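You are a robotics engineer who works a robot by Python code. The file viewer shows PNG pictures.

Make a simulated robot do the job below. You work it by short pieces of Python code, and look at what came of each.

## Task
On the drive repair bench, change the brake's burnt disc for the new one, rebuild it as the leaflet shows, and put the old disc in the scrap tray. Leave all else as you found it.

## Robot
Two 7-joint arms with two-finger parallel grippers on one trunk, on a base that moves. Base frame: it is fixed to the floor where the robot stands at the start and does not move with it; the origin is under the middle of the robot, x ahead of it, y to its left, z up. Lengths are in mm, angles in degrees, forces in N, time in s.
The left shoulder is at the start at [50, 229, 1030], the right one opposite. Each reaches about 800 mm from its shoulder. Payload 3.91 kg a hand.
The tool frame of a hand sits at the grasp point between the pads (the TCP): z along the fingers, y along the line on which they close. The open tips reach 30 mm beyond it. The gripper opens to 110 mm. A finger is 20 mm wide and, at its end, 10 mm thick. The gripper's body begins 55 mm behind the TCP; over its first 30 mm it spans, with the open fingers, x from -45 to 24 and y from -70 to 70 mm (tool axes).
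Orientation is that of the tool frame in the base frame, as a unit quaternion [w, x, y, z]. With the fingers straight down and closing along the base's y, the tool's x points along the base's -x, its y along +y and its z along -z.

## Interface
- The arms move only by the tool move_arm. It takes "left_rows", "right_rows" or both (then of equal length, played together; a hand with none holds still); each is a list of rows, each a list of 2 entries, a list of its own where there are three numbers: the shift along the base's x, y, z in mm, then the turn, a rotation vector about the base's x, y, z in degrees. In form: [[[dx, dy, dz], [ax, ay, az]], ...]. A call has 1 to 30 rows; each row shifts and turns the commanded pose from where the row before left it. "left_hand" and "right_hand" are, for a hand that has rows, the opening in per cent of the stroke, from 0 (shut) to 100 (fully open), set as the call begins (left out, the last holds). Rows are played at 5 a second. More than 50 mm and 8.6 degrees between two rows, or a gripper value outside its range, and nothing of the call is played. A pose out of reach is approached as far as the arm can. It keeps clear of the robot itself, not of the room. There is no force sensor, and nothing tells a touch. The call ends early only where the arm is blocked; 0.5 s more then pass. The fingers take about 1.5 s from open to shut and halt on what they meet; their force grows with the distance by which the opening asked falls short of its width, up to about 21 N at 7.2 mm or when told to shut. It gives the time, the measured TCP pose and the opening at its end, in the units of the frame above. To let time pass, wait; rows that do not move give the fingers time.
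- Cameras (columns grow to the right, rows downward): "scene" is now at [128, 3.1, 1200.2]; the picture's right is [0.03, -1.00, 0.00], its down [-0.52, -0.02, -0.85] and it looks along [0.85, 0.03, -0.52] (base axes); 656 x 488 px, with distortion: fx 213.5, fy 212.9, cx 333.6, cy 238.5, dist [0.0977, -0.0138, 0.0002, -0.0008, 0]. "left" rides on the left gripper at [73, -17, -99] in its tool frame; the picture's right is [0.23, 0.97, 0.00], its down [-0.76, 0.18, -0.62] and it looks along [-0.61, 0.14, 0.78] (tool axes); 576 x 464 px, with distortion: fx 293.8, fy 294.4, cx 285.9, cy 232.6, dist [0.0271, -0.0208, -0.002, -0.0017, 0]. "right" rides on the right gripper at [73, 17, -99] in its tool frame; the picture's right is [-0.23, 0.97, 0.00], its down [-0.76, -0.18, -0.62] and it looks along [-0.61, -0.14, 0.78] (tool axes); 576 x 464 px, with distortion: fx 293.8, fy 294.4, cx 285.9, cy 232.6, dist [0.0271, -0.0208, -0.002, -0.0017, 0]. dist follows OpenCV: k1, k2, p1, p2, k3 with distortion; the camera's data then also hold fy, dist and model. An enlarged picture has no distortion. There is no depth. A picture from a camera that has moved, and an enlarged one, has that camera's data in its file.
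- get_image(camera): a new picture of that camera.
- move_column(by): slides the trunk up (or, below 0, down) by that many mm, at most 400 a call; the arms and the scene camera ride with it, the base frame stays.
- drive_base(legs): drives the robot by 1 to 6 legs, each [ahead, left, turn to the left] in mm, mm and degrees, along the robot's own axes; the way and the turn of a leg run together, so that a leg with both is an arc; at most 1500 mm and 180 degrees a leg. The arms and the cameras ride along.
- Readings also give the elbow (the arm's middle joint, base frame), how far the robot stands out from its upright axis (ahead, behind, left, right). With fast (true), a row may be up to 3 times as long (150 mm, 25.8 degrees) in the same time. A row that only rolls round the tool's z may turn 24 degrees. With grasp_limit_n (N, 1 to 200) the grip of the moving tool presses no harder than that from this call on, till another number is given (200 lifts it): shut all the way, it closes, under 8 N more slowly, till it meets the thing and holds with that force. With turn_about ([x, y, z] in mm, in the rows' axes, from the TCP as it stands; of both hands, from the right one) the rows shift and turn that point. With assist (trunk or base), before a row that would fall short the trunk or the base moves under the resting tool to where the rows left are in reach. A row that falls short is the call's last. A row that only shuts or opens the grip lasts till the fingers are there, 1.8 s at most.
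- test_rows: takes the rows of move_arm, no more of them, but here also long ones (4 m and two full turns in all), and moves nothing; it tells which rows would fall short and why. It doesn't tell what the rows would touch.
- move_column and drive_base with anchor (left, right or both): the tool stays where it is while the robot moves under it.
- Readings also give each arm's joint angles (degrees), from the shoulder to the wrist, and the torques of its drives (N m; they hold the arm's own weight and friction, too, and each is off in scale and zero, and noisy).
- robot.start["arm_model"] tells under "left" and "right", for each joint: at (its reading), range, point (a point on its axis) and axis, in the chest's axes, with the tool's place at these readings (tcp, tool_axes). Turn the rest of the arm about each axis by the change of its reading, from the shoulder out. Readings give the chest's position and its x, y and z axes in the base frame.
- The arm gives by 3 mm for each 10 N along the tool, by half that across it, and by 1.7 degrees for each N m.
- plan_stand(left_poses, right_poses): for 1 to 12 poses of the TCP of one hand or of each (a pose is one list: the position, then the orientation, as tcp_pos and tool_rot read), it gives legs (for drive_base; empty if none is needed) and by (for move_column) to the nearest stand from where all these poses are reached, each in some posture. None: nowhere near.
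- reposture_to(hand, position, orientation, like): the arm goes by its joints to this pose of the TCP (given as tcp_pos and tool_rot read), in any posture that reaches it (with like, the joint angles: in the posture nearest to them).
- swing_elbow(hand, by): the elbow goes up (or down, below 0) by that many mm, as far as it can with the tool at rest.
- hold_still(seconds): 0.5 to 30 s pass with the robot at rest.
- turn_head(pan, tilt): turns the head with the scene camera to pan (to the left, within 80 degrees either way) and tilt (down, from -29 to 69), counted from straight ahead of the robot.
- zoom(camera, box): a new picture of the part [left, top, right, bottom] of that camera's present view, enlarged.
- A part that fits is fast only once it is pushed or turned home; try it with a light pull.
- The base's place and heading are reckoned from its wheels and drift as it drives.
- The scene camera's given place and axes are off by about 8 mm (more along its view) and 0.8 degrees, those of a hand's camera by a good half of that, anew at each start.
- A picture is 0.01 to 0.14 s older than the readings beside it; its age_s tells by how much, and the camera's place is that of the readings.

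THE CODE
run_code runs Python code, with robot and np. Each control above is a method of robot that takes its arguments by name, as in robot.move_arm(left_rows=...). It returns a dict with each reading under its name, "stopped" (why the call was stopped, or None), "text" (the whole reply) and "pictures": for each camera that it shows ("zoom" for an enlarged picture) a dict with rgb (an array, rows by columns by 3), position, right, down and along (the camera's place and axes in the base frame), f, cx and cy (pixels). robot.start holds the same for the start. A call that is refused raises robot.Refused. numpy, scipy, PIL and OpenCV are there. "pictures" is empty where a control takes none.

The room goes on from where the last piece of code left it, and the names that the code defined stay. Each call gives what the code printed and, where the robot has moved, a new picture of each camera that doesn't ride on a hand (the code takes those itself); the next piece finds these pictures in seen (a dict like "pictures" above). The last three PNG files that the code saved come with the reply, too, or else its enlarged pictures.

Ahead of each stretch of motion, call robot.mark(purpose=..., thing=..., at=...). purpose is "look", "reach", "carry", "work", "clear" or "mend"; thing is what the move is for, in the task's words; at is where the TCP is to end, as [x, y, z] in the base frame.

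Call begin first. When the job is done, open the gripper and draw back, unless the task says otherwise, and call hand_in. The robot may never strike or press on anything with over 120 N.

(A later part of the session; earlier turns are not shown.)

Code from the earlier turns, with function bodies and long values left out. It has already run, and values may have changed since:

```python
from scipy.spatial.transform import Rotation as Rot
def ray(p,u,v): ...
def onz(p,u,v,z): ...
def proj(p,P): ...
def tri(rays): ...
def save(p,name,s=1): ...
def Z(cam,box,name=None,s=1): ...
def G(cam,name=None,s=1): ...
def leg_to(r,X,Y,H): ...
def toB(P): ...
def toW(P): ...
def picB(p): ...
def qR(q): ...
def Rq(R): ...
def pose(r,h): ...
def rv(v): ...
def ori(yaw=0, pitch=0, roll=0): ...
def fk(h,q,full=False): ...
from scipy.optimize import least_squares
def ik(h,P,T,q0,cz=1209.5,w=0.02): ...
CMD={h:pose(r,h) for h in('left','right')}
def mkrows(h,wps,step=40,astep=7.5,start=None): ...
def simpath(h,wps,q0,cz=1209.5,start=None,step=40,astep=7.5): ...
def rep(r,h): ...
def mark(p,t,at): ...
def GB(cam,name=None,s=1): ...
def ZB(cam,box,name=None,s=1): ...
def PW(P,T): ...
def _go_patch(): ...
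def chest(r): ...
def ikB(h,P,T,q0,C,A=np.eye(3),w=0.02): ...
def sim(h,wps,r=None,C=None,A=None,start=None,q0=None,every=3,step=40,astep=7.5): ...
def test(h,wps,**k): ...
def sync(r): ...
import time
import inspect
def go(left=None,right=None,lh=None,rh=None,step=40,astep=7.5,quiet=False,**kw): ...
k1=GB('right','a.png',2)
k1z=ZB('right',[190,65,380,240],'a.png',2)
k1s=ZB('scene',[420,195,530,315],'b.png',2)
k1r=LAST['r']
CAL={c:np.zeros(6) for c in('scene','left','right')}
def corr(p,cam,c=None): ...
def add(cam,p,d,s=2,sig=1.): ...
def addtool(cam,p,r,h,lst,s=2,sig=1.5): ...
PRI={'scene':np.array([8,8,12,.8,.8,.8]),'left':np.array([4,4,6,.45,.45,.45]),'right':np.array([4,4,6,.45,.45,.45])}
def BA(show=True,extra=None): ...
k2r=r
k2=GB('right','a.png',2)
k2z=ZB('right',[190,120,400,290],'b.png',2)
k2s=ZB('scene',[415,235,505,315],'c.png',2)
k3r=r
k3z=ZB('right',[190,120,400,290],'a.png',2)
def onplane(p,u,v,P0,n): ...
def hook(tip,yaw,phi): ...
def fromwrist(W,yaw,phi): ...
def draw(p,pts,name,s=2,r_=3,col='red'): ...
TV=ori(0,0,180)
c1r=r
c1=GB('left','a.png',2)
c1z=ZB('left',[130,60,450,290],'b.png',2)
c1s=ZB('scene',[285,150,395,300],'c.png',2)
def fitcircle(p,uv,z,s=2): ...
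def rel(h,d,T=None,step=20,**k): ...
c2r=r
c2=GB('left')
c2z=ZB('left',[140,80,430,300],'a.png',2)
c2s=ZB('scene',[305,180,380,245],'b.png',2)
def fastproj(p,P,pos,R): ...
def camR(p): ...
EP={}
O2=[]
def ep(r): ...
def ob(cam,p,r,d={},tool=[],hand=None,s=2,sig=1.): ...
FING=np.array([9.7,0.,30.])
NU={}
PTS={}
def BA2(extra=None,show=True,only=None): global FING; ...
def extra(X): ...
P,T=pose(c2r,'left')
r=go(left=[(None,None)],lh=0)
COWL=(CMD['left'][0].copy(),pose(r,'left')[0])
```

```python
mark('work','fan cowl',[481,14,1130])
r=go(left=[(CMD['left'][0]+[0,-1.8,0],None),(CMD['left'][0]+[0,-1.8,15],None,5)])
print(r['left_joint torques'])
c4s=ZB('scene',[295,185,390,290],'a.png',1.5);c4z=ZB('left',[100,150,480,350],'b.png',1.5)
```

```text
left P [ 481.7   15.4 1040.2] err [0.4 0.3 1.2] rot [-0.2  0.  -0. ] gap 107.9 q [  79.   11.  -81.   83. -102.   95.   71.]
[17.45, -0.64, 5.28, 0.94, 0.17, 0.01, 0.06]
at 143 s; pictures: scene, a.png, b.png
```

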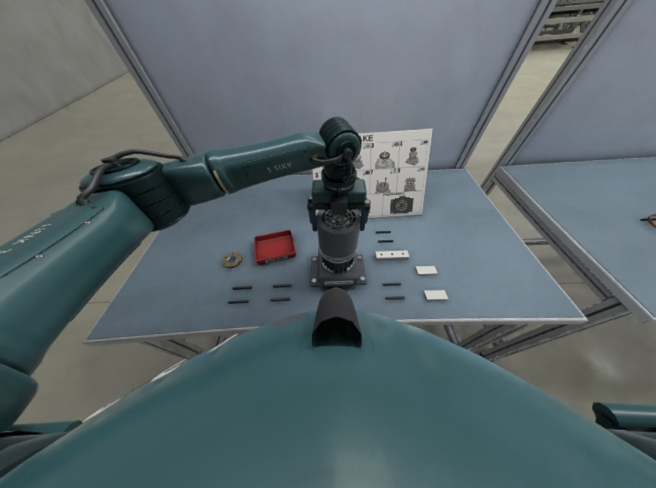

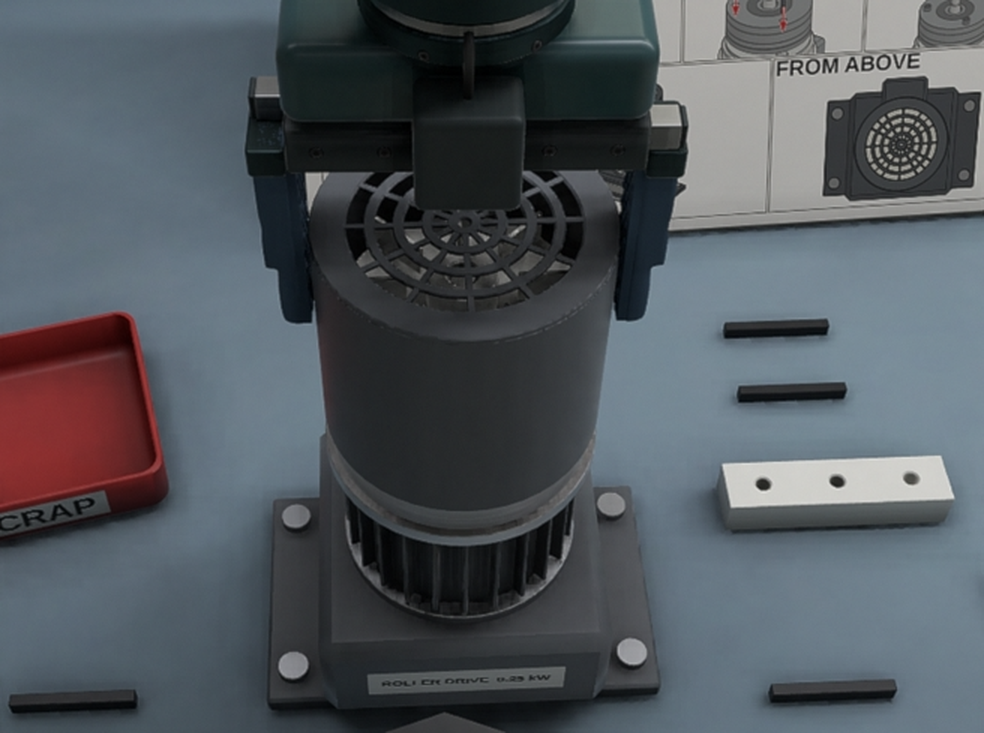

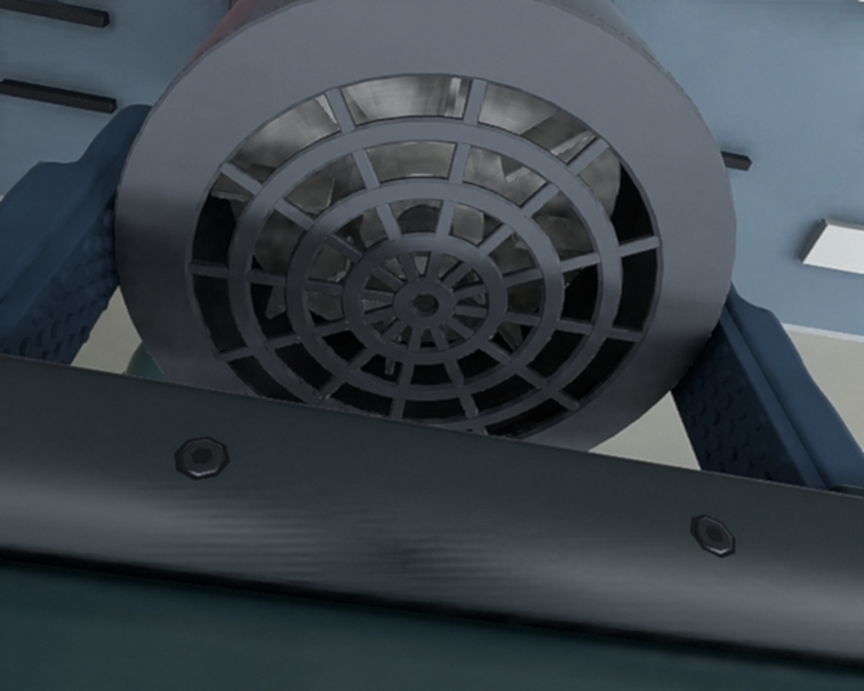

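```python
def onx(p,u,v,x):
    o,d=ray(p,u,v);return o+d*(x-o[0])/d[0]
cs=corr(c1s,'scene');zb=onx(cs,646/2,723/2,482.6-53.8)[2];print('bottom',zb,onx(cs,646/2,572/2,482.6-53.8))
Hc=PTS['G'][2]-zb;print(Hc)
P0=CMD['left'][0].copy();zg=COWL[0][2]
ztab=801.5
up=zg+Hc+12;down=zg-(zb-ztab)
print(up,down)
mark('carry','fan cowl',[420,450,down])
w=[([P0[0],P0[1],up],TV,25),([460,150,up],TV),([420,450,down+60],TV),([420,450,down+6],TV,20)]
test('left',w)
r=go(left=w)
c5=ZB('scene',[130,215,260,330],'a.png',1.5);f0=ZB('scene',[300,195,380,290],'b.png',2)
```

```text
bottom 938.6882478782198 [ 428.8   15.8 1033.3]
94.70214109146116
1130.7021410914613 886.8117521217802
every row is in reach
left P [418.6 449.7 892.9] err [-1.4 -0.3  0.1] rot [ 0.1  0.1 -0.2] gap 107.7 q [  61.   71.  -87.   93. -101.   66.   24.]
at 147 s; pictures: scene, a.png, b.png
```

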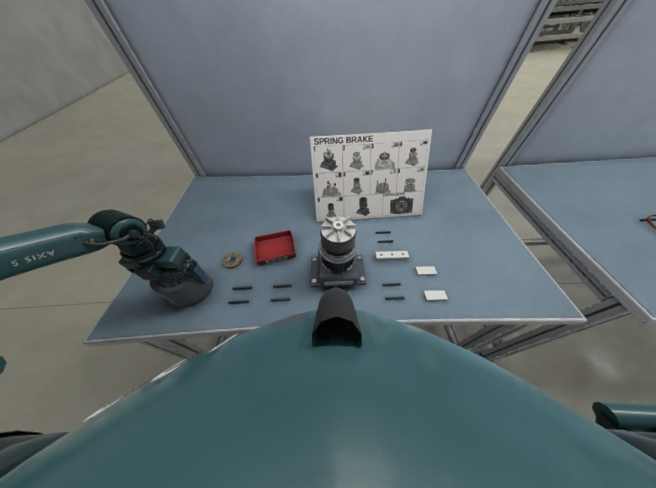

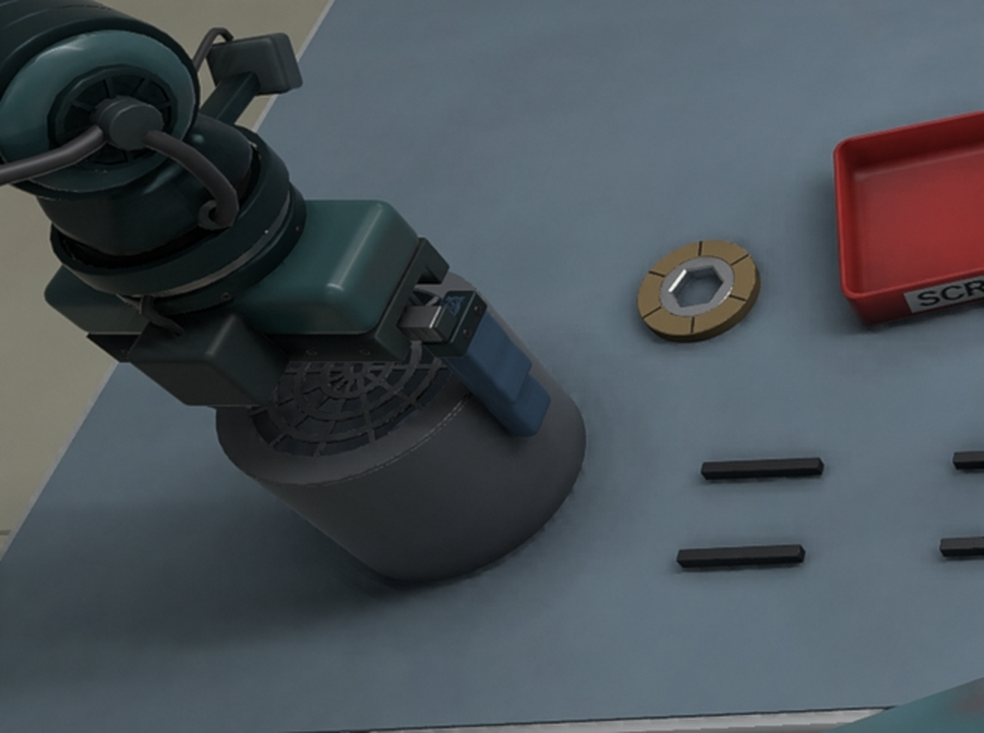

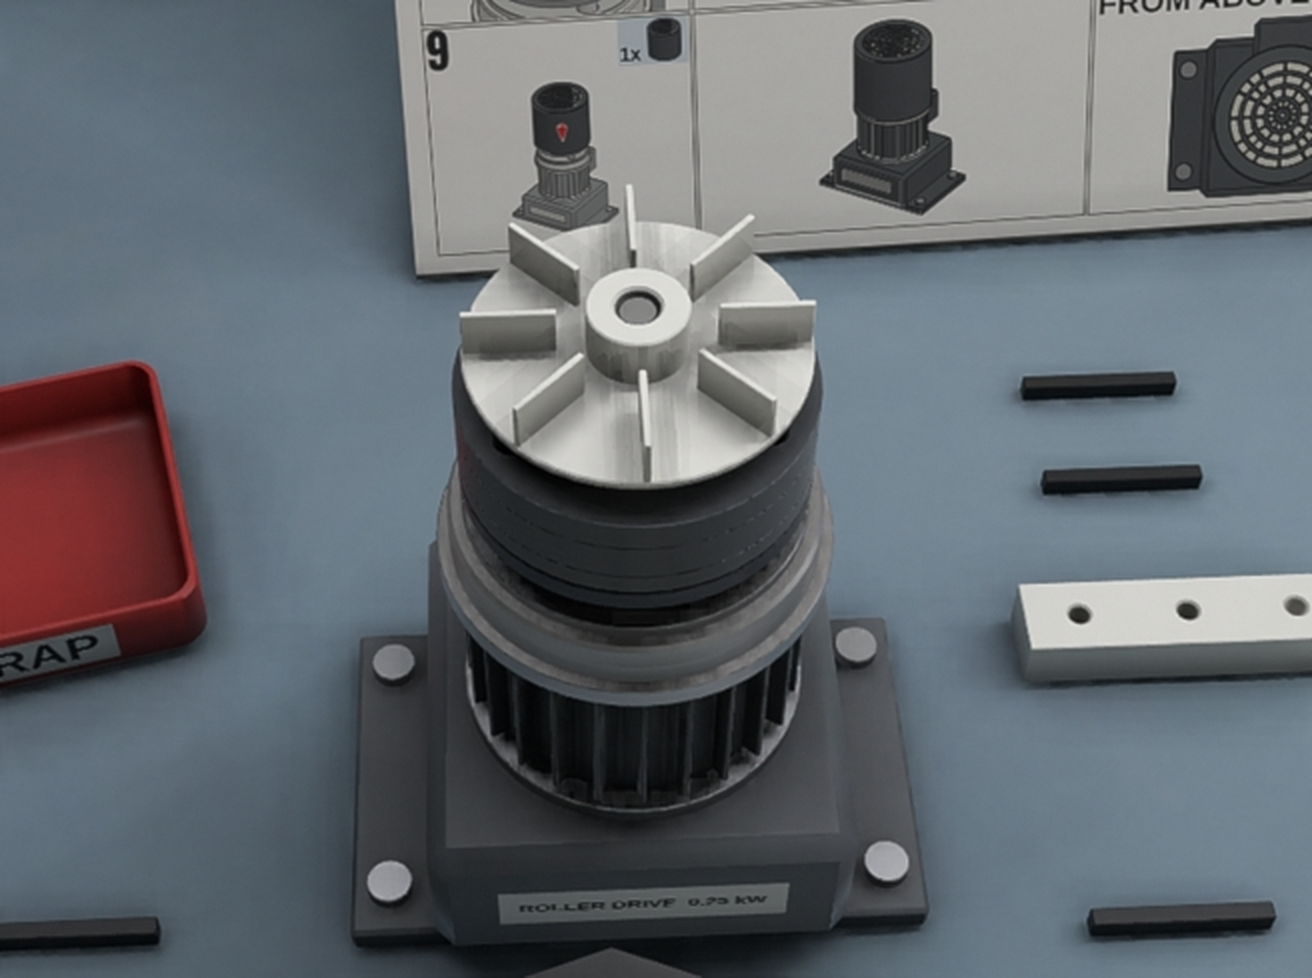

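```python
r=rel('left',[0,0,-5.8],step=4);print(r['left_joint torques'])
COWLP=(CMD['left'][0].copy(),pose(r,'left')[0])
mark('clear','fan cowl',[420,450,950])
r=go(left=[(None,None)],lh=100)
c6z=ZB('left',[100,150,480,350],'b.png',1.5)
AX=np.array([482.6,15.3])
cs=corr(f0,'scene')
ht=onx(cs,638/2,307/2,AX[0]);print('hub top',ht)
print('blade tips',onx(cs,461/2,315/2,AX[0]-2),onx(cs,815/2,303/2,AX[0]+2),'base',onx(cs,463/2,352/2,AX[0]-2))
print('hub r',onx(cs,586/2,307/2,AX[0]),onx(cs,691/2,307/2,AX[0]),'bore',onx(cs,616/2,307/2,AX[0]),onx(cs,660/2,307/2,AX[0]))
```

```text
left P [420.5 449.3 889.8] err [ 0.5 -0.7  2.8] rot [-0.1  0.1 -0.2] gap 107.7 q [  60.   71.  -88.   92. -101.   65.   23.]
[10.25, 4.62, 4.36, 0.92, -0.07, -0.3, 0.15]
left P [419.3 448.7 887.6] err [-0.7 -1.3  0.6] rot [-0.1  0.1 -0.2] gap 110.1 q [  60.   71.  -88.   92. -101.   65.   23.]
hub top [ 482.6   15.  1022.6]
blade tips [ 480.6   58.  1022. ] [ 484.6  -28.2 1021.8] base [ 480.6   58.1 1008.7]
hub r [ 482.6   27.7 1022.6] [ 482.6    2.2 1022.6] bore [ 482.6   20.4 1022.6] [ 482.6    9.7 1022.6]
at 148 s; pictures: scene, b.png
```

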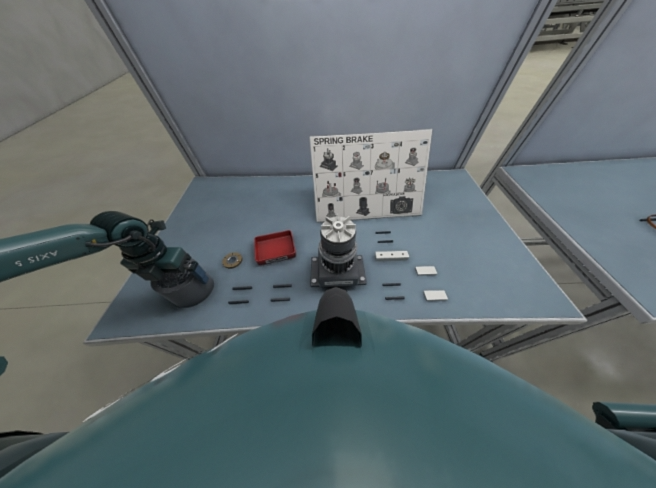

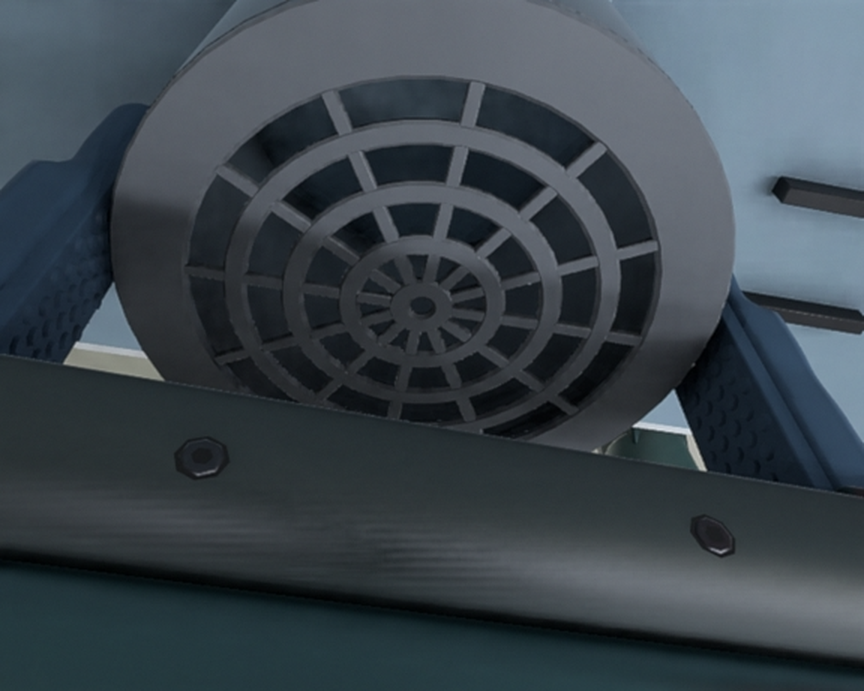

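```python
P0=CMD['left'][0].copy();TF=ori(2.7,0,180)
r=go(left=[(P0+[0,0,50],None,25)],quiet=True)
mark('reach','fan',[482,15,1035])
r=go(left=[([440,300,1040],TF),([470,90,1072],TF),([481.5,15.5,1062],TF,25)],lh=92)
f1r=r;f1z=ZB('left',[140,70,430,300],'a.png',2);f1s=ZB('scene',[305,185,380,260],'b.png',2)
```

```text
left P [ 480.4   15.6 1063.7] err [-1.1  0.1  1.7] rot [0.1 0.2 0.2] gap 100.9 q [ 83.  11. -83.  83. -97.  95.  74.]
at 153 s; pictures: scene, a.png, b.png
```

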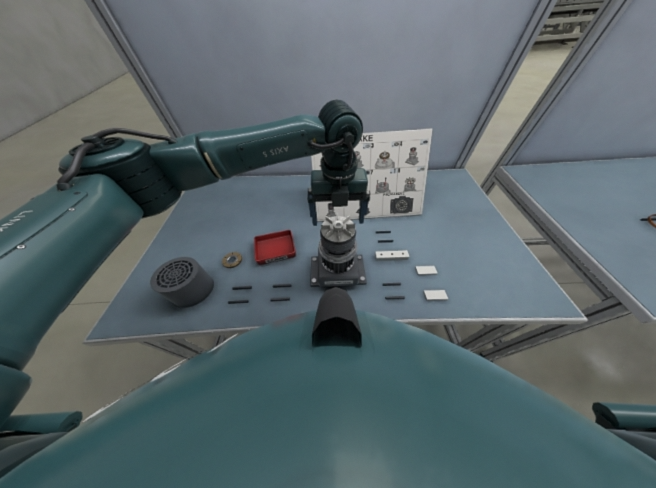

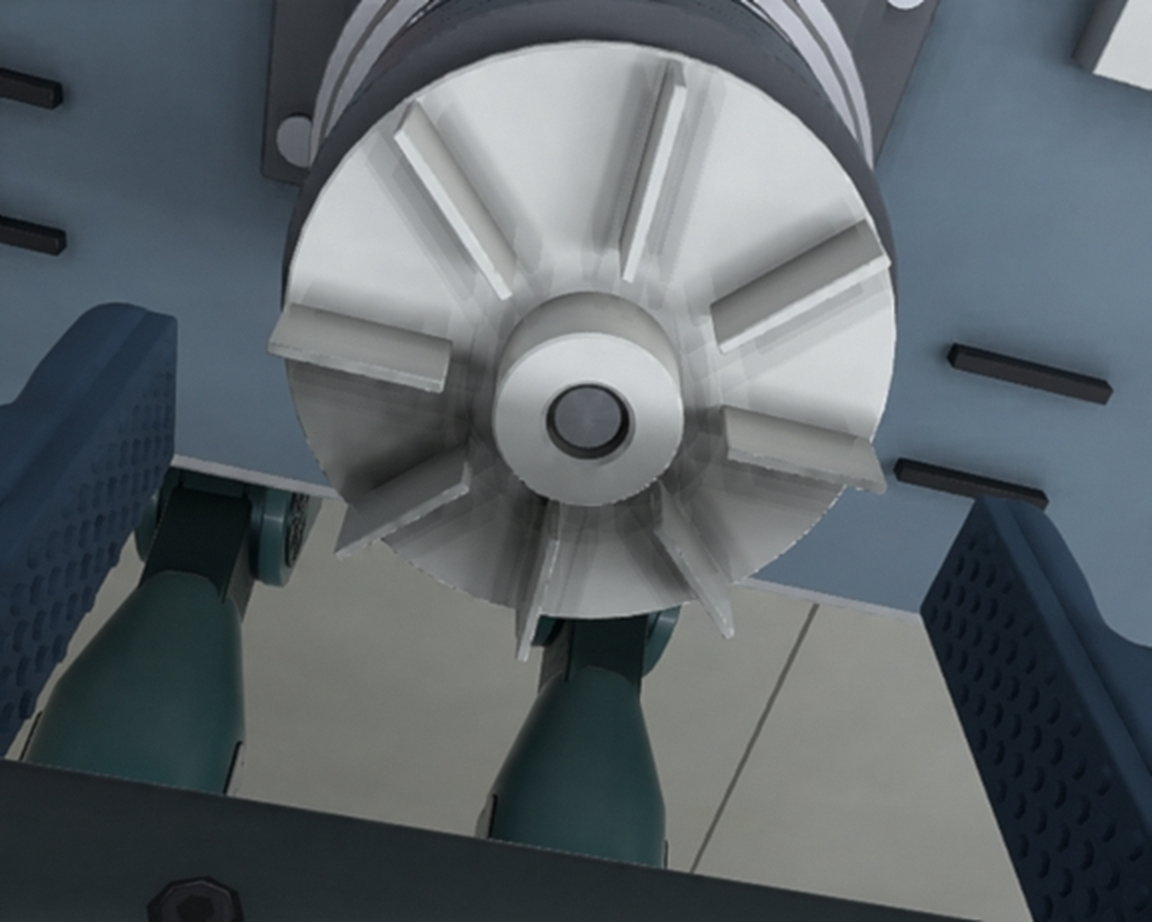

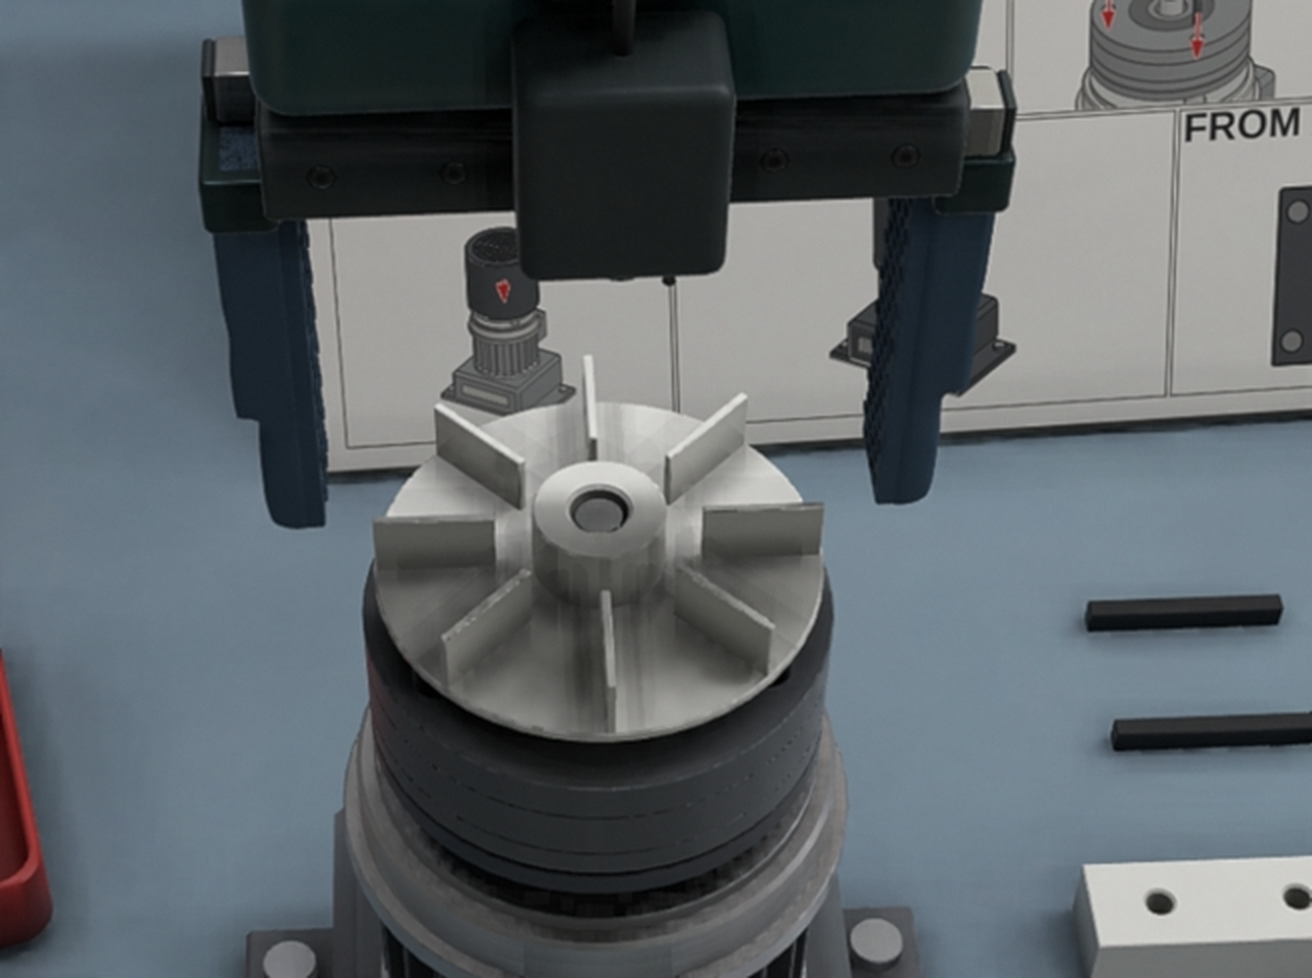

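```python
MOUNT={}
for h,lst in dict(right=[(k1,k1r),(k2,k2r),(k3z,k3r)],left=[(c1,c1r),(c2,c2r),(f1z,f1r)]).items():
    for p,r_ in lst:
        P,T=pose(r_,h);print(h,np.array2string(T.T@(p['position']-P),precision=2),np.array2string(Rot.from_matrix(T.T@camR(p)).as_rotvec(degrees=True),precision=2))
print(f1z['f'],f1z['cx'],f1z['cy'],k1z['f'],k1z['cx'],k1z['cy'],k1z['rgb'].shape,k2z['f'],k2z['cx'],k2z['cy'],k2z['rgb'].shape)
```

```text
right [ 74.67  17.05 -98.15] [-27.43 -34.44  98.78]
right [ 73.87  17.87 -99.57] [-27.54 -34.57  98.68]
right [ 73.79  16.32 -98.89] [-27.34 -34.52  98.84]
left [ 72.79 -16.82 -99.1 ] [-32.67 -25.76  73.71]
left [ 74.32 -17.09 -99.13] [-32.52 -25.82  73.82]
left [ 72.78 -16.48 -99.16] [-32.42 -25.78  73.83]
586.6 288.9 323.6 782.2 289.8 440.9 (461, 576, 3) 801.0 262.7 304.5 (461, 576, 3)
at 153 s; pictures: none, as the robot has not moved
```

```python
MOUNT={'right':(np.array([73.4,17.,-99.]),rv([-27.44,-34.51,98.77])),'left':(np.array([73.4,-17.,-99.]),rv([-32.54,-25.79,73.79]))}
def tpose(p,h):
    m,M=MOUNT[h];T=camR(p)@M.T;return p['position']-T@m,T
HP={}  # (epoch,hand)->tool pose from hand camera
for o in O2:
    if o['cam']!='scene': HP[(o['e'],o['cam'])]=tpose(o['p'],o['cam'])
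_ob=ob
def ob(cam,p,r,d={},tool=[],hand=None,s=2,sig=1.):
    if cam!='scene': HP[(ep(r),cam)]=tpose(p,cam)
    _ob(cam,p,r,d,tool,hand,s,sig)
src=inspect.getsource(BA2) if False else None
SN=np.array([.6,.6,.6,.08,.08,.08])
def BA2(extra=None,show=True,only=None):
    global FING
    cnt={}
    for o in O2:
        if 'id' in o: cnt[o['id']]=cnt.get(o['id'],0)+1
    ids=[k for k in cnt if cnt[k]>1];obs=[o for o in O2 if 't' in o or o['id'] in ids]
    nus=sorted({(o['e'],o['cam']) for o in obs}|{(o['e'],o['hand']) for o in obs if 't' in o})
    cams=list(CAL);n0=21;n1=n0+6*len(nus);ni={k:n0+6*i for i,k in enumerate(nus)};pi={k:n1+3*i for i,k in enumerate(ids)}
    X0=[PTS[k] if k in PTS else tri([ray(corr(o['p'],o['cam']),*o['uv']) for o in obs if o.get('id')==k])[0] for k in ids]
    x0=np.r_[np.concatenate([CAL[c] for c in cams]),FING,np.concatenate([NU.get(k,np.zeros(6)) for k in nus]),np.ravel(X0)]
    PS={(e,h):HP.get((e,h)) or pose(EP[e],h) for e,h in nus if h!='scene'}
    def f(x):
        res=[];cc={};RNs=Rot.from_rotvec(np.radians(x[n0:n1].reshape(-1,6)[:,3:])).as_matrix();RN=dict(zip(nus,RNs));RC={c:rv(x[6*i+3:6*i+6]) for i,c in enumerate(cams)}
        for o in obs:
            cam,p,e=o['cam'],o['p'],o['e']
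            if id(p) not in cc:
                c=x[6*cams.index(cam):][:6];R=camR(p);pos=p['position']+R@c[:3];R=R@RC[cam]
                piv=PS[(e,cam)][0] if cam!='scene' else pos
                Rn=RN[(e,cam)];cc[id(p)]=(piv+Rn@(pos-piv)+x[ni[(e,cam)]:][:3],Rn@R)
            if 't' in o:
                k=(e,o['hand']);P,T=PS[k];sx,sy,g=o['t'];Q=P+x[ni[k]:][:3]+RN[k]@T@np.array([sx*x[18],sy*(g+x[19]),x[20]])
            else: Q=x[pi[o['id']]:][:3]
            res.append((fastproj(p,Q,*cc[id(p)])[0]-o['uv'])/o['sig'])
        ex=extra({k:x[i:i+3] for k,i in pi.items()}) if extra else []
        return np.r_[np.concatenate(res),np.concatenate([x[6*i:6*i+6]/PRI[c] for i,c in enumerate(cams)]),(x[18:21]-[10,0,30])/[.7,.7,.3],(x[n0:n1].reshape(-1,6)/SN).ravel(),ex]
    s=least_squares(f,x0,method='lm');x=s.x
    for i,c in enumerate(cams): CAL[c]=x[6*i:6*i+6]
    FING=x[18:21]
    for k,i in ni.items(): NU[k]=x[i:i+6]
    for k,i in pi.items(): PTS[k]=x[i:i+3]
    rs=s.fun[:2*len(obs)].reshape(-1,2)
    if show:
        for c in cams: print(c,np.array2string(CAL[c],precision=2))
        print('fing',np.array2string(FING,precision=2),'rms',np.sqrt((rs**2).mean()).round(2))
        for o,e in zip(obs,rs):
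            if np.abs(e).max()>2.: print('  big',o['cam'],o['e'],o.get('id',o.get('t')),e)
        for k in (only or ids): print(k,PTS[k])
        for k in nus[-6:]: print(k,np.array2string(NU[k],precision=2))
ob('left',f1z,f1r,dict(hub=(589,421),bl1=(269,348),bl2=(885,490),bl3=(681,87),bl4=(523,658),bl5=(398,137),bl6=(888,262),B3=(297,140)),[((1,1),(979,497)),((-1,1),(920,609)),((1,-1),(176,318)),((-1,-1),(175,458))])
ob('scene',f1s,f1r,dict(hub=(600,508),bl1=(374,521),bl2=(823,506),bl3=(588,356),bl4=(611,686),bl5=(437,405),bl6=(745,395),h1=(1159,902),B2=(877,941)),[((-1,1),(875,503)),((-1,-1),(325,526))],hand='left',sig=1.2)
t=time.time();BA2(extra,only=['G','hub','bl1','bl2','bl3','bl4','B1','B2','h1','h2','h3','f1','f2','f3','M']);print(time.time()-t)
P,T=tpose(f1z,'left');print(P,PTS['hub']-(P+NU[(ep(f1r),'left')][:3]))
```

```text
scene [-2.18  3.73 -8.89 -0.44 -0.11  0.17]
left [ 0.09  1.24 -3.7   0.25 -0.13 -0.46]
right [ 0.88 -0.47 -4.   -0.09 -0.34  0.07]
fing [ 9.53  0.88 29.94] rms 0.47
  big scene 139.1 (1, 1, 55.0) [ 0.3 -3.5]
G [ 483.    15.3 1033.2]
hub [ 482.8   15.  1023.3]
bl1 [ 480.5   58.  1022.4]
bl2 [ 484.   -28.1 1022.6]
bl3 [ 525.6   16.8 1022.5]
bl4 [ 439.5   13.2 1022.2]
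B1 [519.9  91.9 815.5]
B2 [526.4 -60.2 815.1]
h1 [ 534.5 -133.6  820.3]
h2 [ 535.8 -169.2  821.3]
h3 [ 537.7 -205.3  820.7]
f1 [ 495.1 -241.7  807.2]
f2 [ 497.8 -300.6  807.5]
f3 [ 469.2 -301.5  807.8]
M [ 398.2 -297.5  813. ]
(138.5, 'left') [ 0.54  0.41 -0.37  0.01 -0.01  0.02]
(138.5, 'scene') [ 0.05 -0.03  0.11  0.01  0.   -0.03]
(139.1, 'left') [-1.07 -0.38 -0.26  0.02  0.02 -0.02]
(139.1, 'scene') [ 0.22  0.07  0.28 -0.02 -0.06  0.03]
(152.6, 'left') [ 0.39  0.03  0.28 -0.   -0.   -0.01]
(152.6, 'scene') [-0.14 -0.1  -0.07 -0.02  0.01  0.  ]
1.748354434967041
[ 479.9   15.3 1063.7] [  2.6  -0.3 -40.7]
at 153 s; pictures: none, as the robot has not moved
```

```python
r=go(left=[(CMD['left'][0]+[2.4,-0.3,-28.5],None,14)])
r=go(left=[(None,None)],lh=0)
fg=r;f2z=ZB('left',[140,110,430,340]);FAN=(CMD['left'][0].copy(),CMD['left'][1].copy(),tpose(f2z,'left'));print(FAN[2][0],r['left_joint torques'])
f2s=ZB('scene',[305,185,380,260])
mark('work','fan',[482,15,1070])
r=rel('left',[0,0,9],step=3);print(r['left_joint torques'])
f3z=ZB('left',[140,110,430,340],'a.png',1.5);f3s=ZB('scene',[305,185,380,260],'b.png',1.5);save(f2z,'c.png',1.5)
```

```text
left P [ 483.6   14.2 1035. ] err [-0.3 -1.   1.5] rot [0.1 0.2 0.1] gap 100.9 q [ 81.  11. -85.  82. -99.  92.  73.]
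left P [ 483.6   14.3 1034.8] err [-0.3 -0.9  1.3] rot [0.2 0.1 0.1] gap 87.1 q [ 81.  11. -85.  82. -99.  92.  73.]
[ 484.3   14.8 1035.1] [17.03, 0.25, 4.76, 1.05, 0.1, -0.14, 0.03]
left P [ 484.1   15.  1045.1] err [ 0.2 -0.2  2.6] rot [0.3 0.2 0.2] gap 87.1 q [ 82.  10. -85.  82. -99.  93.  74.]
[18.54, -0.96, 6.21, 1.35, 0.12, -0.6, 0.03]
at 156 s; pictures: scene, a.png, b.png, c.png
```

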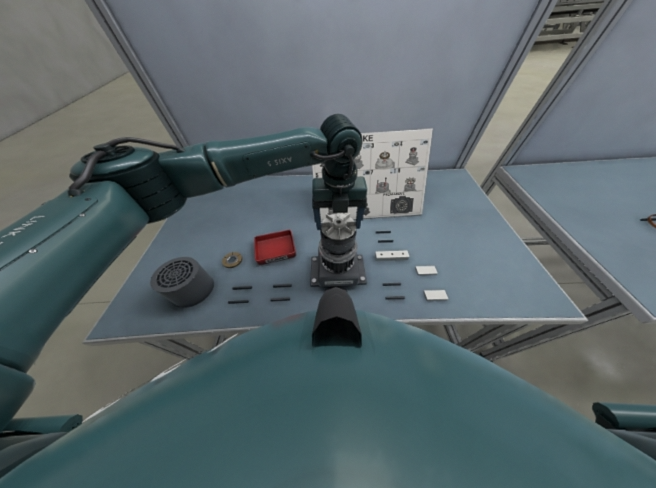

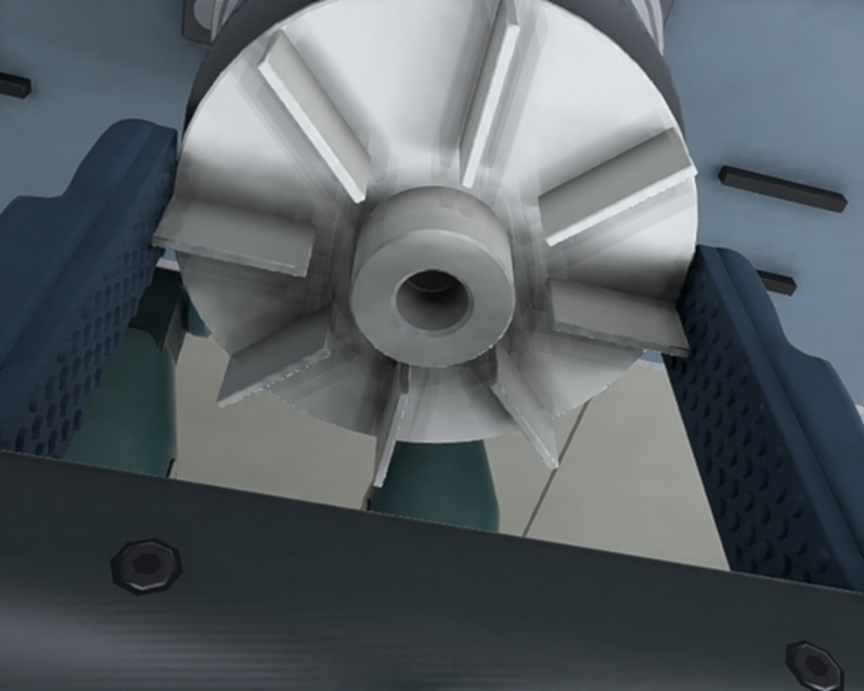

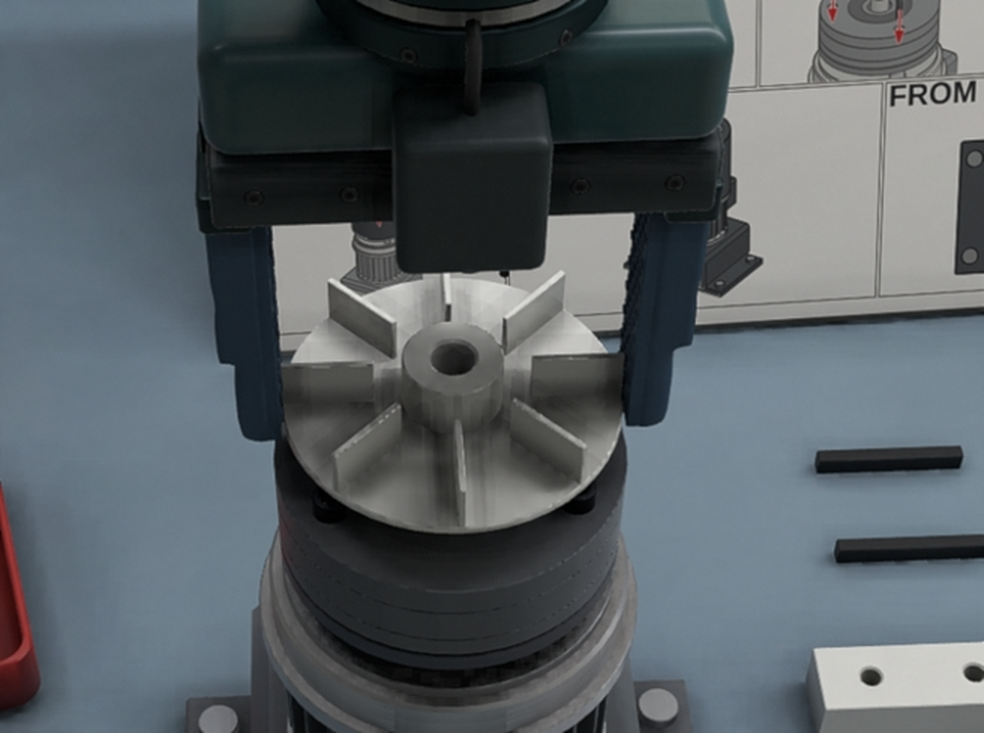

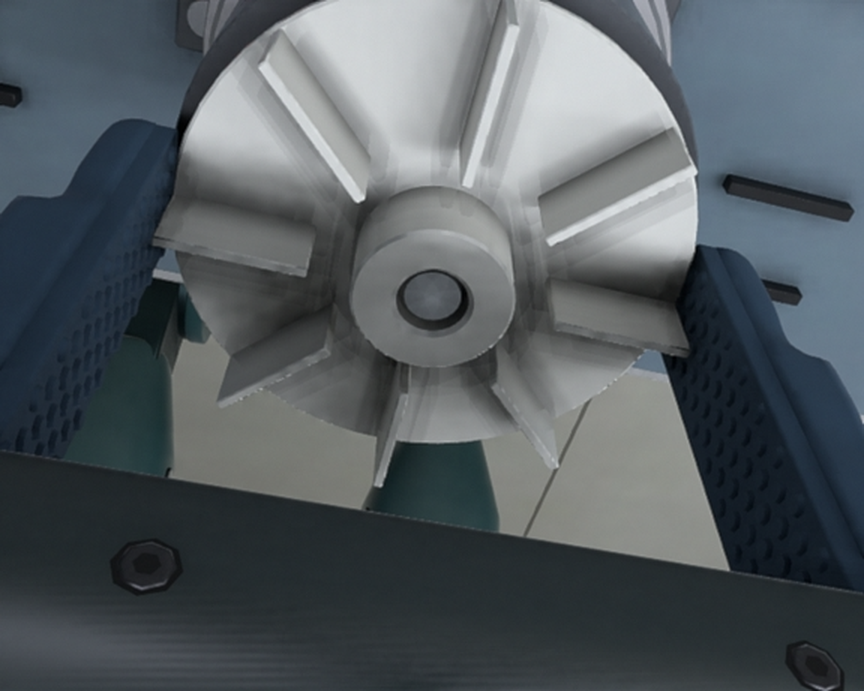

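```python
zr1=corr(ZB('scene',[215,240,305,312]),'scene');save(zr1,'a.png',2)
```

```text
at 156 s; pictures: a.png
```

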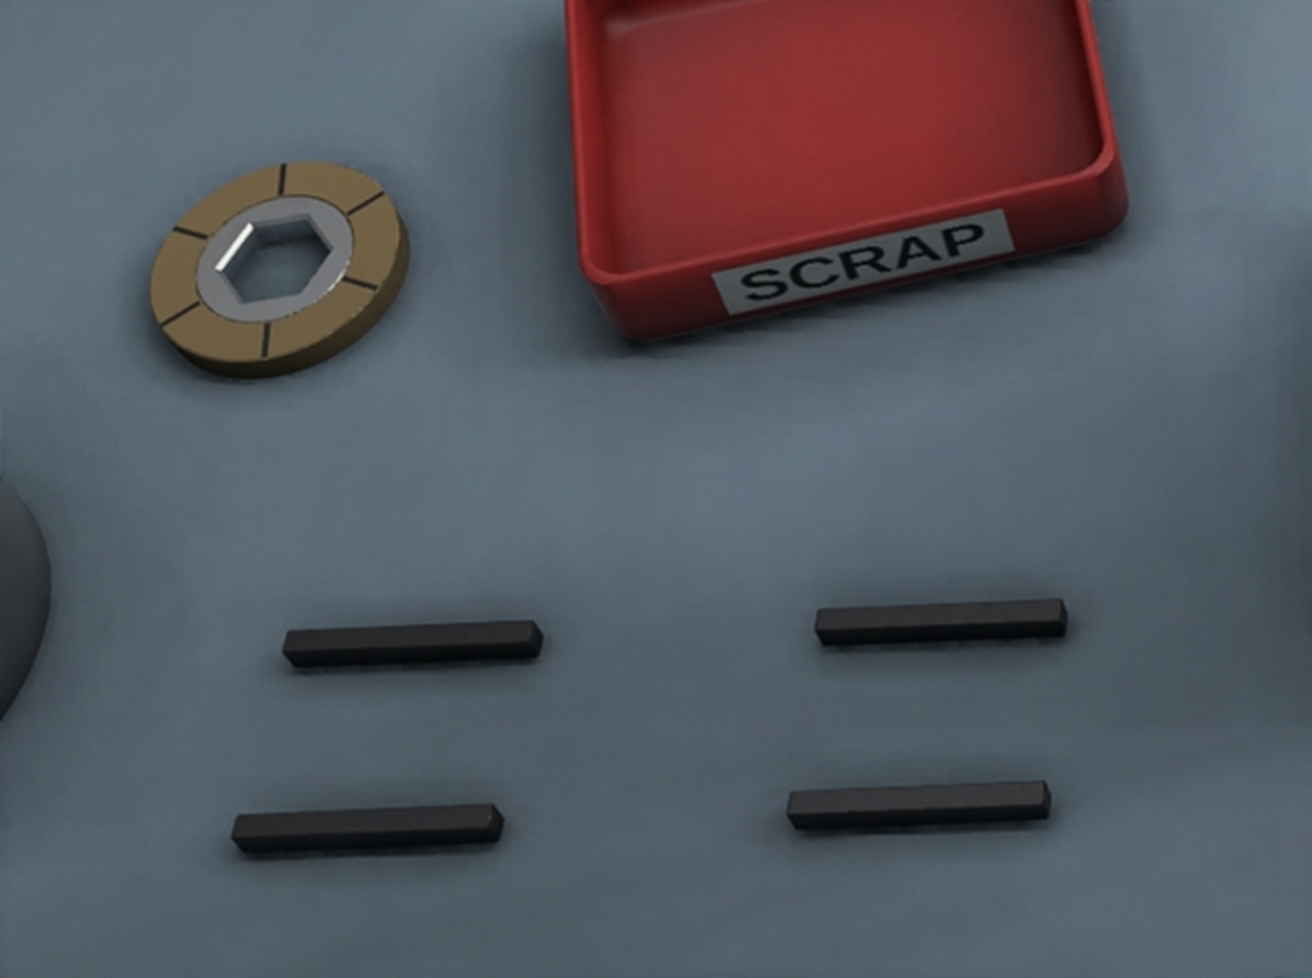

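```python
RO=(onz(zr1,409/2,636/2,808)+onz(zr1,365/2,820/2,808))/2;RI=(onz(zr1,940/2,614/2,808)+onz(zr1,917/2,797/2,808))/2;ND=onz(zr1,275/2,261/2,811);print(RO,RI,ND)
mark('carry','fan',[RO[0],RO[1],837])
P0=CMD['left'][0].copy()
r=go(left=[(P0+[0,0,22],None,11),([450,170,1050],TF),([RO[0],RO[1],900],TF),([RO[0],RO[1],841],TF,20)])
print(r['left_joint torques'])
a=ZB('scene',[190,240,290,320],'a.png',1.5)
```

```text
[401.2 304.2 808. ] [406.3 185.2 808. ] [522.9 364.1 811. ]
left P [400.9 302.5 842.1] err [-0.3 -1.7  1.1] rot [0.2 0.1 0.1] gap 87.1 q [  58.   57.  -93.  102. -115.   66.   54.]
[11.69, 4.34, 3.84, 1.61, -0.02, -0.09, 0.14]
at 159 s; pictures: scene, a.png
```

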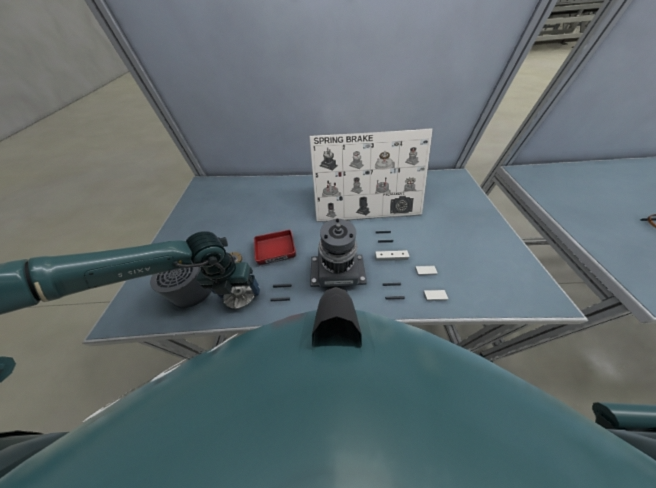

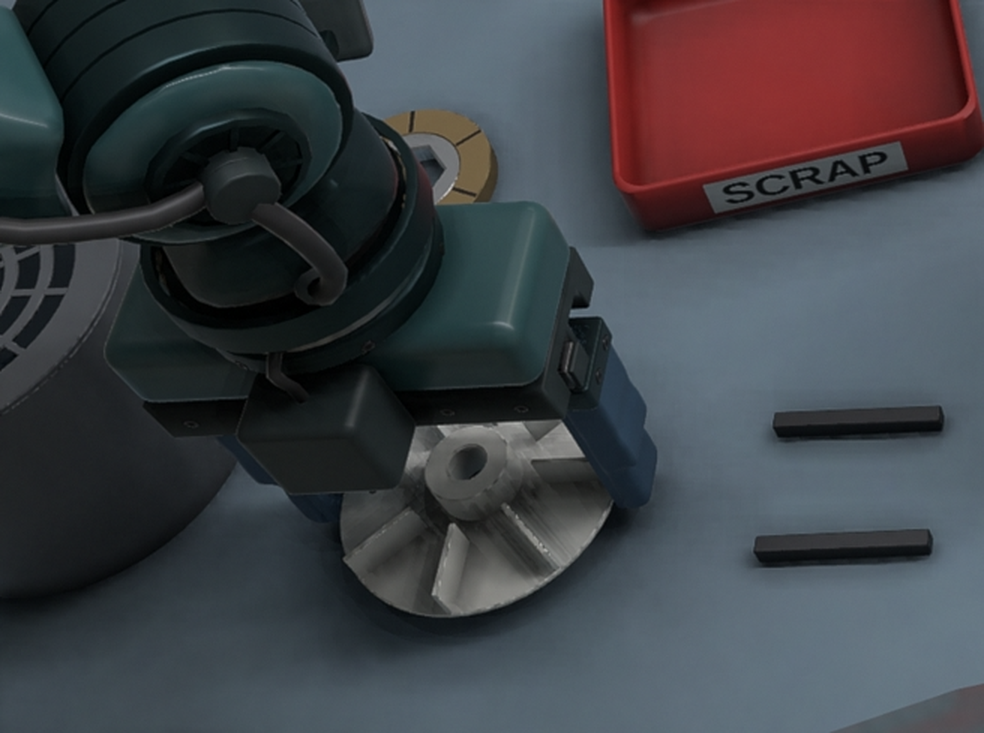

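```python
r=rel('left',[0,0,-5.8],step=3);print(r['left_joint torques'])
FANP=(CMD['left'][0].copy(),CMD['left'][1].copy())
mark('clear','fan',[401,304,900])
r=go(left=[(None,None)],lh=92);print(r['left_joint torques'])
f4z=ZB('left',[140,110,430,340],'a.png',1.5)
m0r=r;m0=ZB('scene',[310,212,366,268],'b.png',2)
```

```text
left P [400.1 303.  835.6] err [-1.1 -1.2  0.4] rot [0.1 0.2 0.1] gap 87.1 q [  57.   56.  -93.  101. -116.   65.   54.]
[11.73, 3.72, 4.39, 2.1, 0.09, -0.13, 0.13]
left P [400.2 303.  835.5] err [-1.  -1.2  0.3] rot [0.1 0.2 0.1] gap 101.1 q [  57.   56.  -93.  101. -116.   65.   54.]
[11.29, 3.62, 4.22, 1.83, 0.07, -0.03, 0.05]
at 160 s; pictures: scene, a.png, b.png
```

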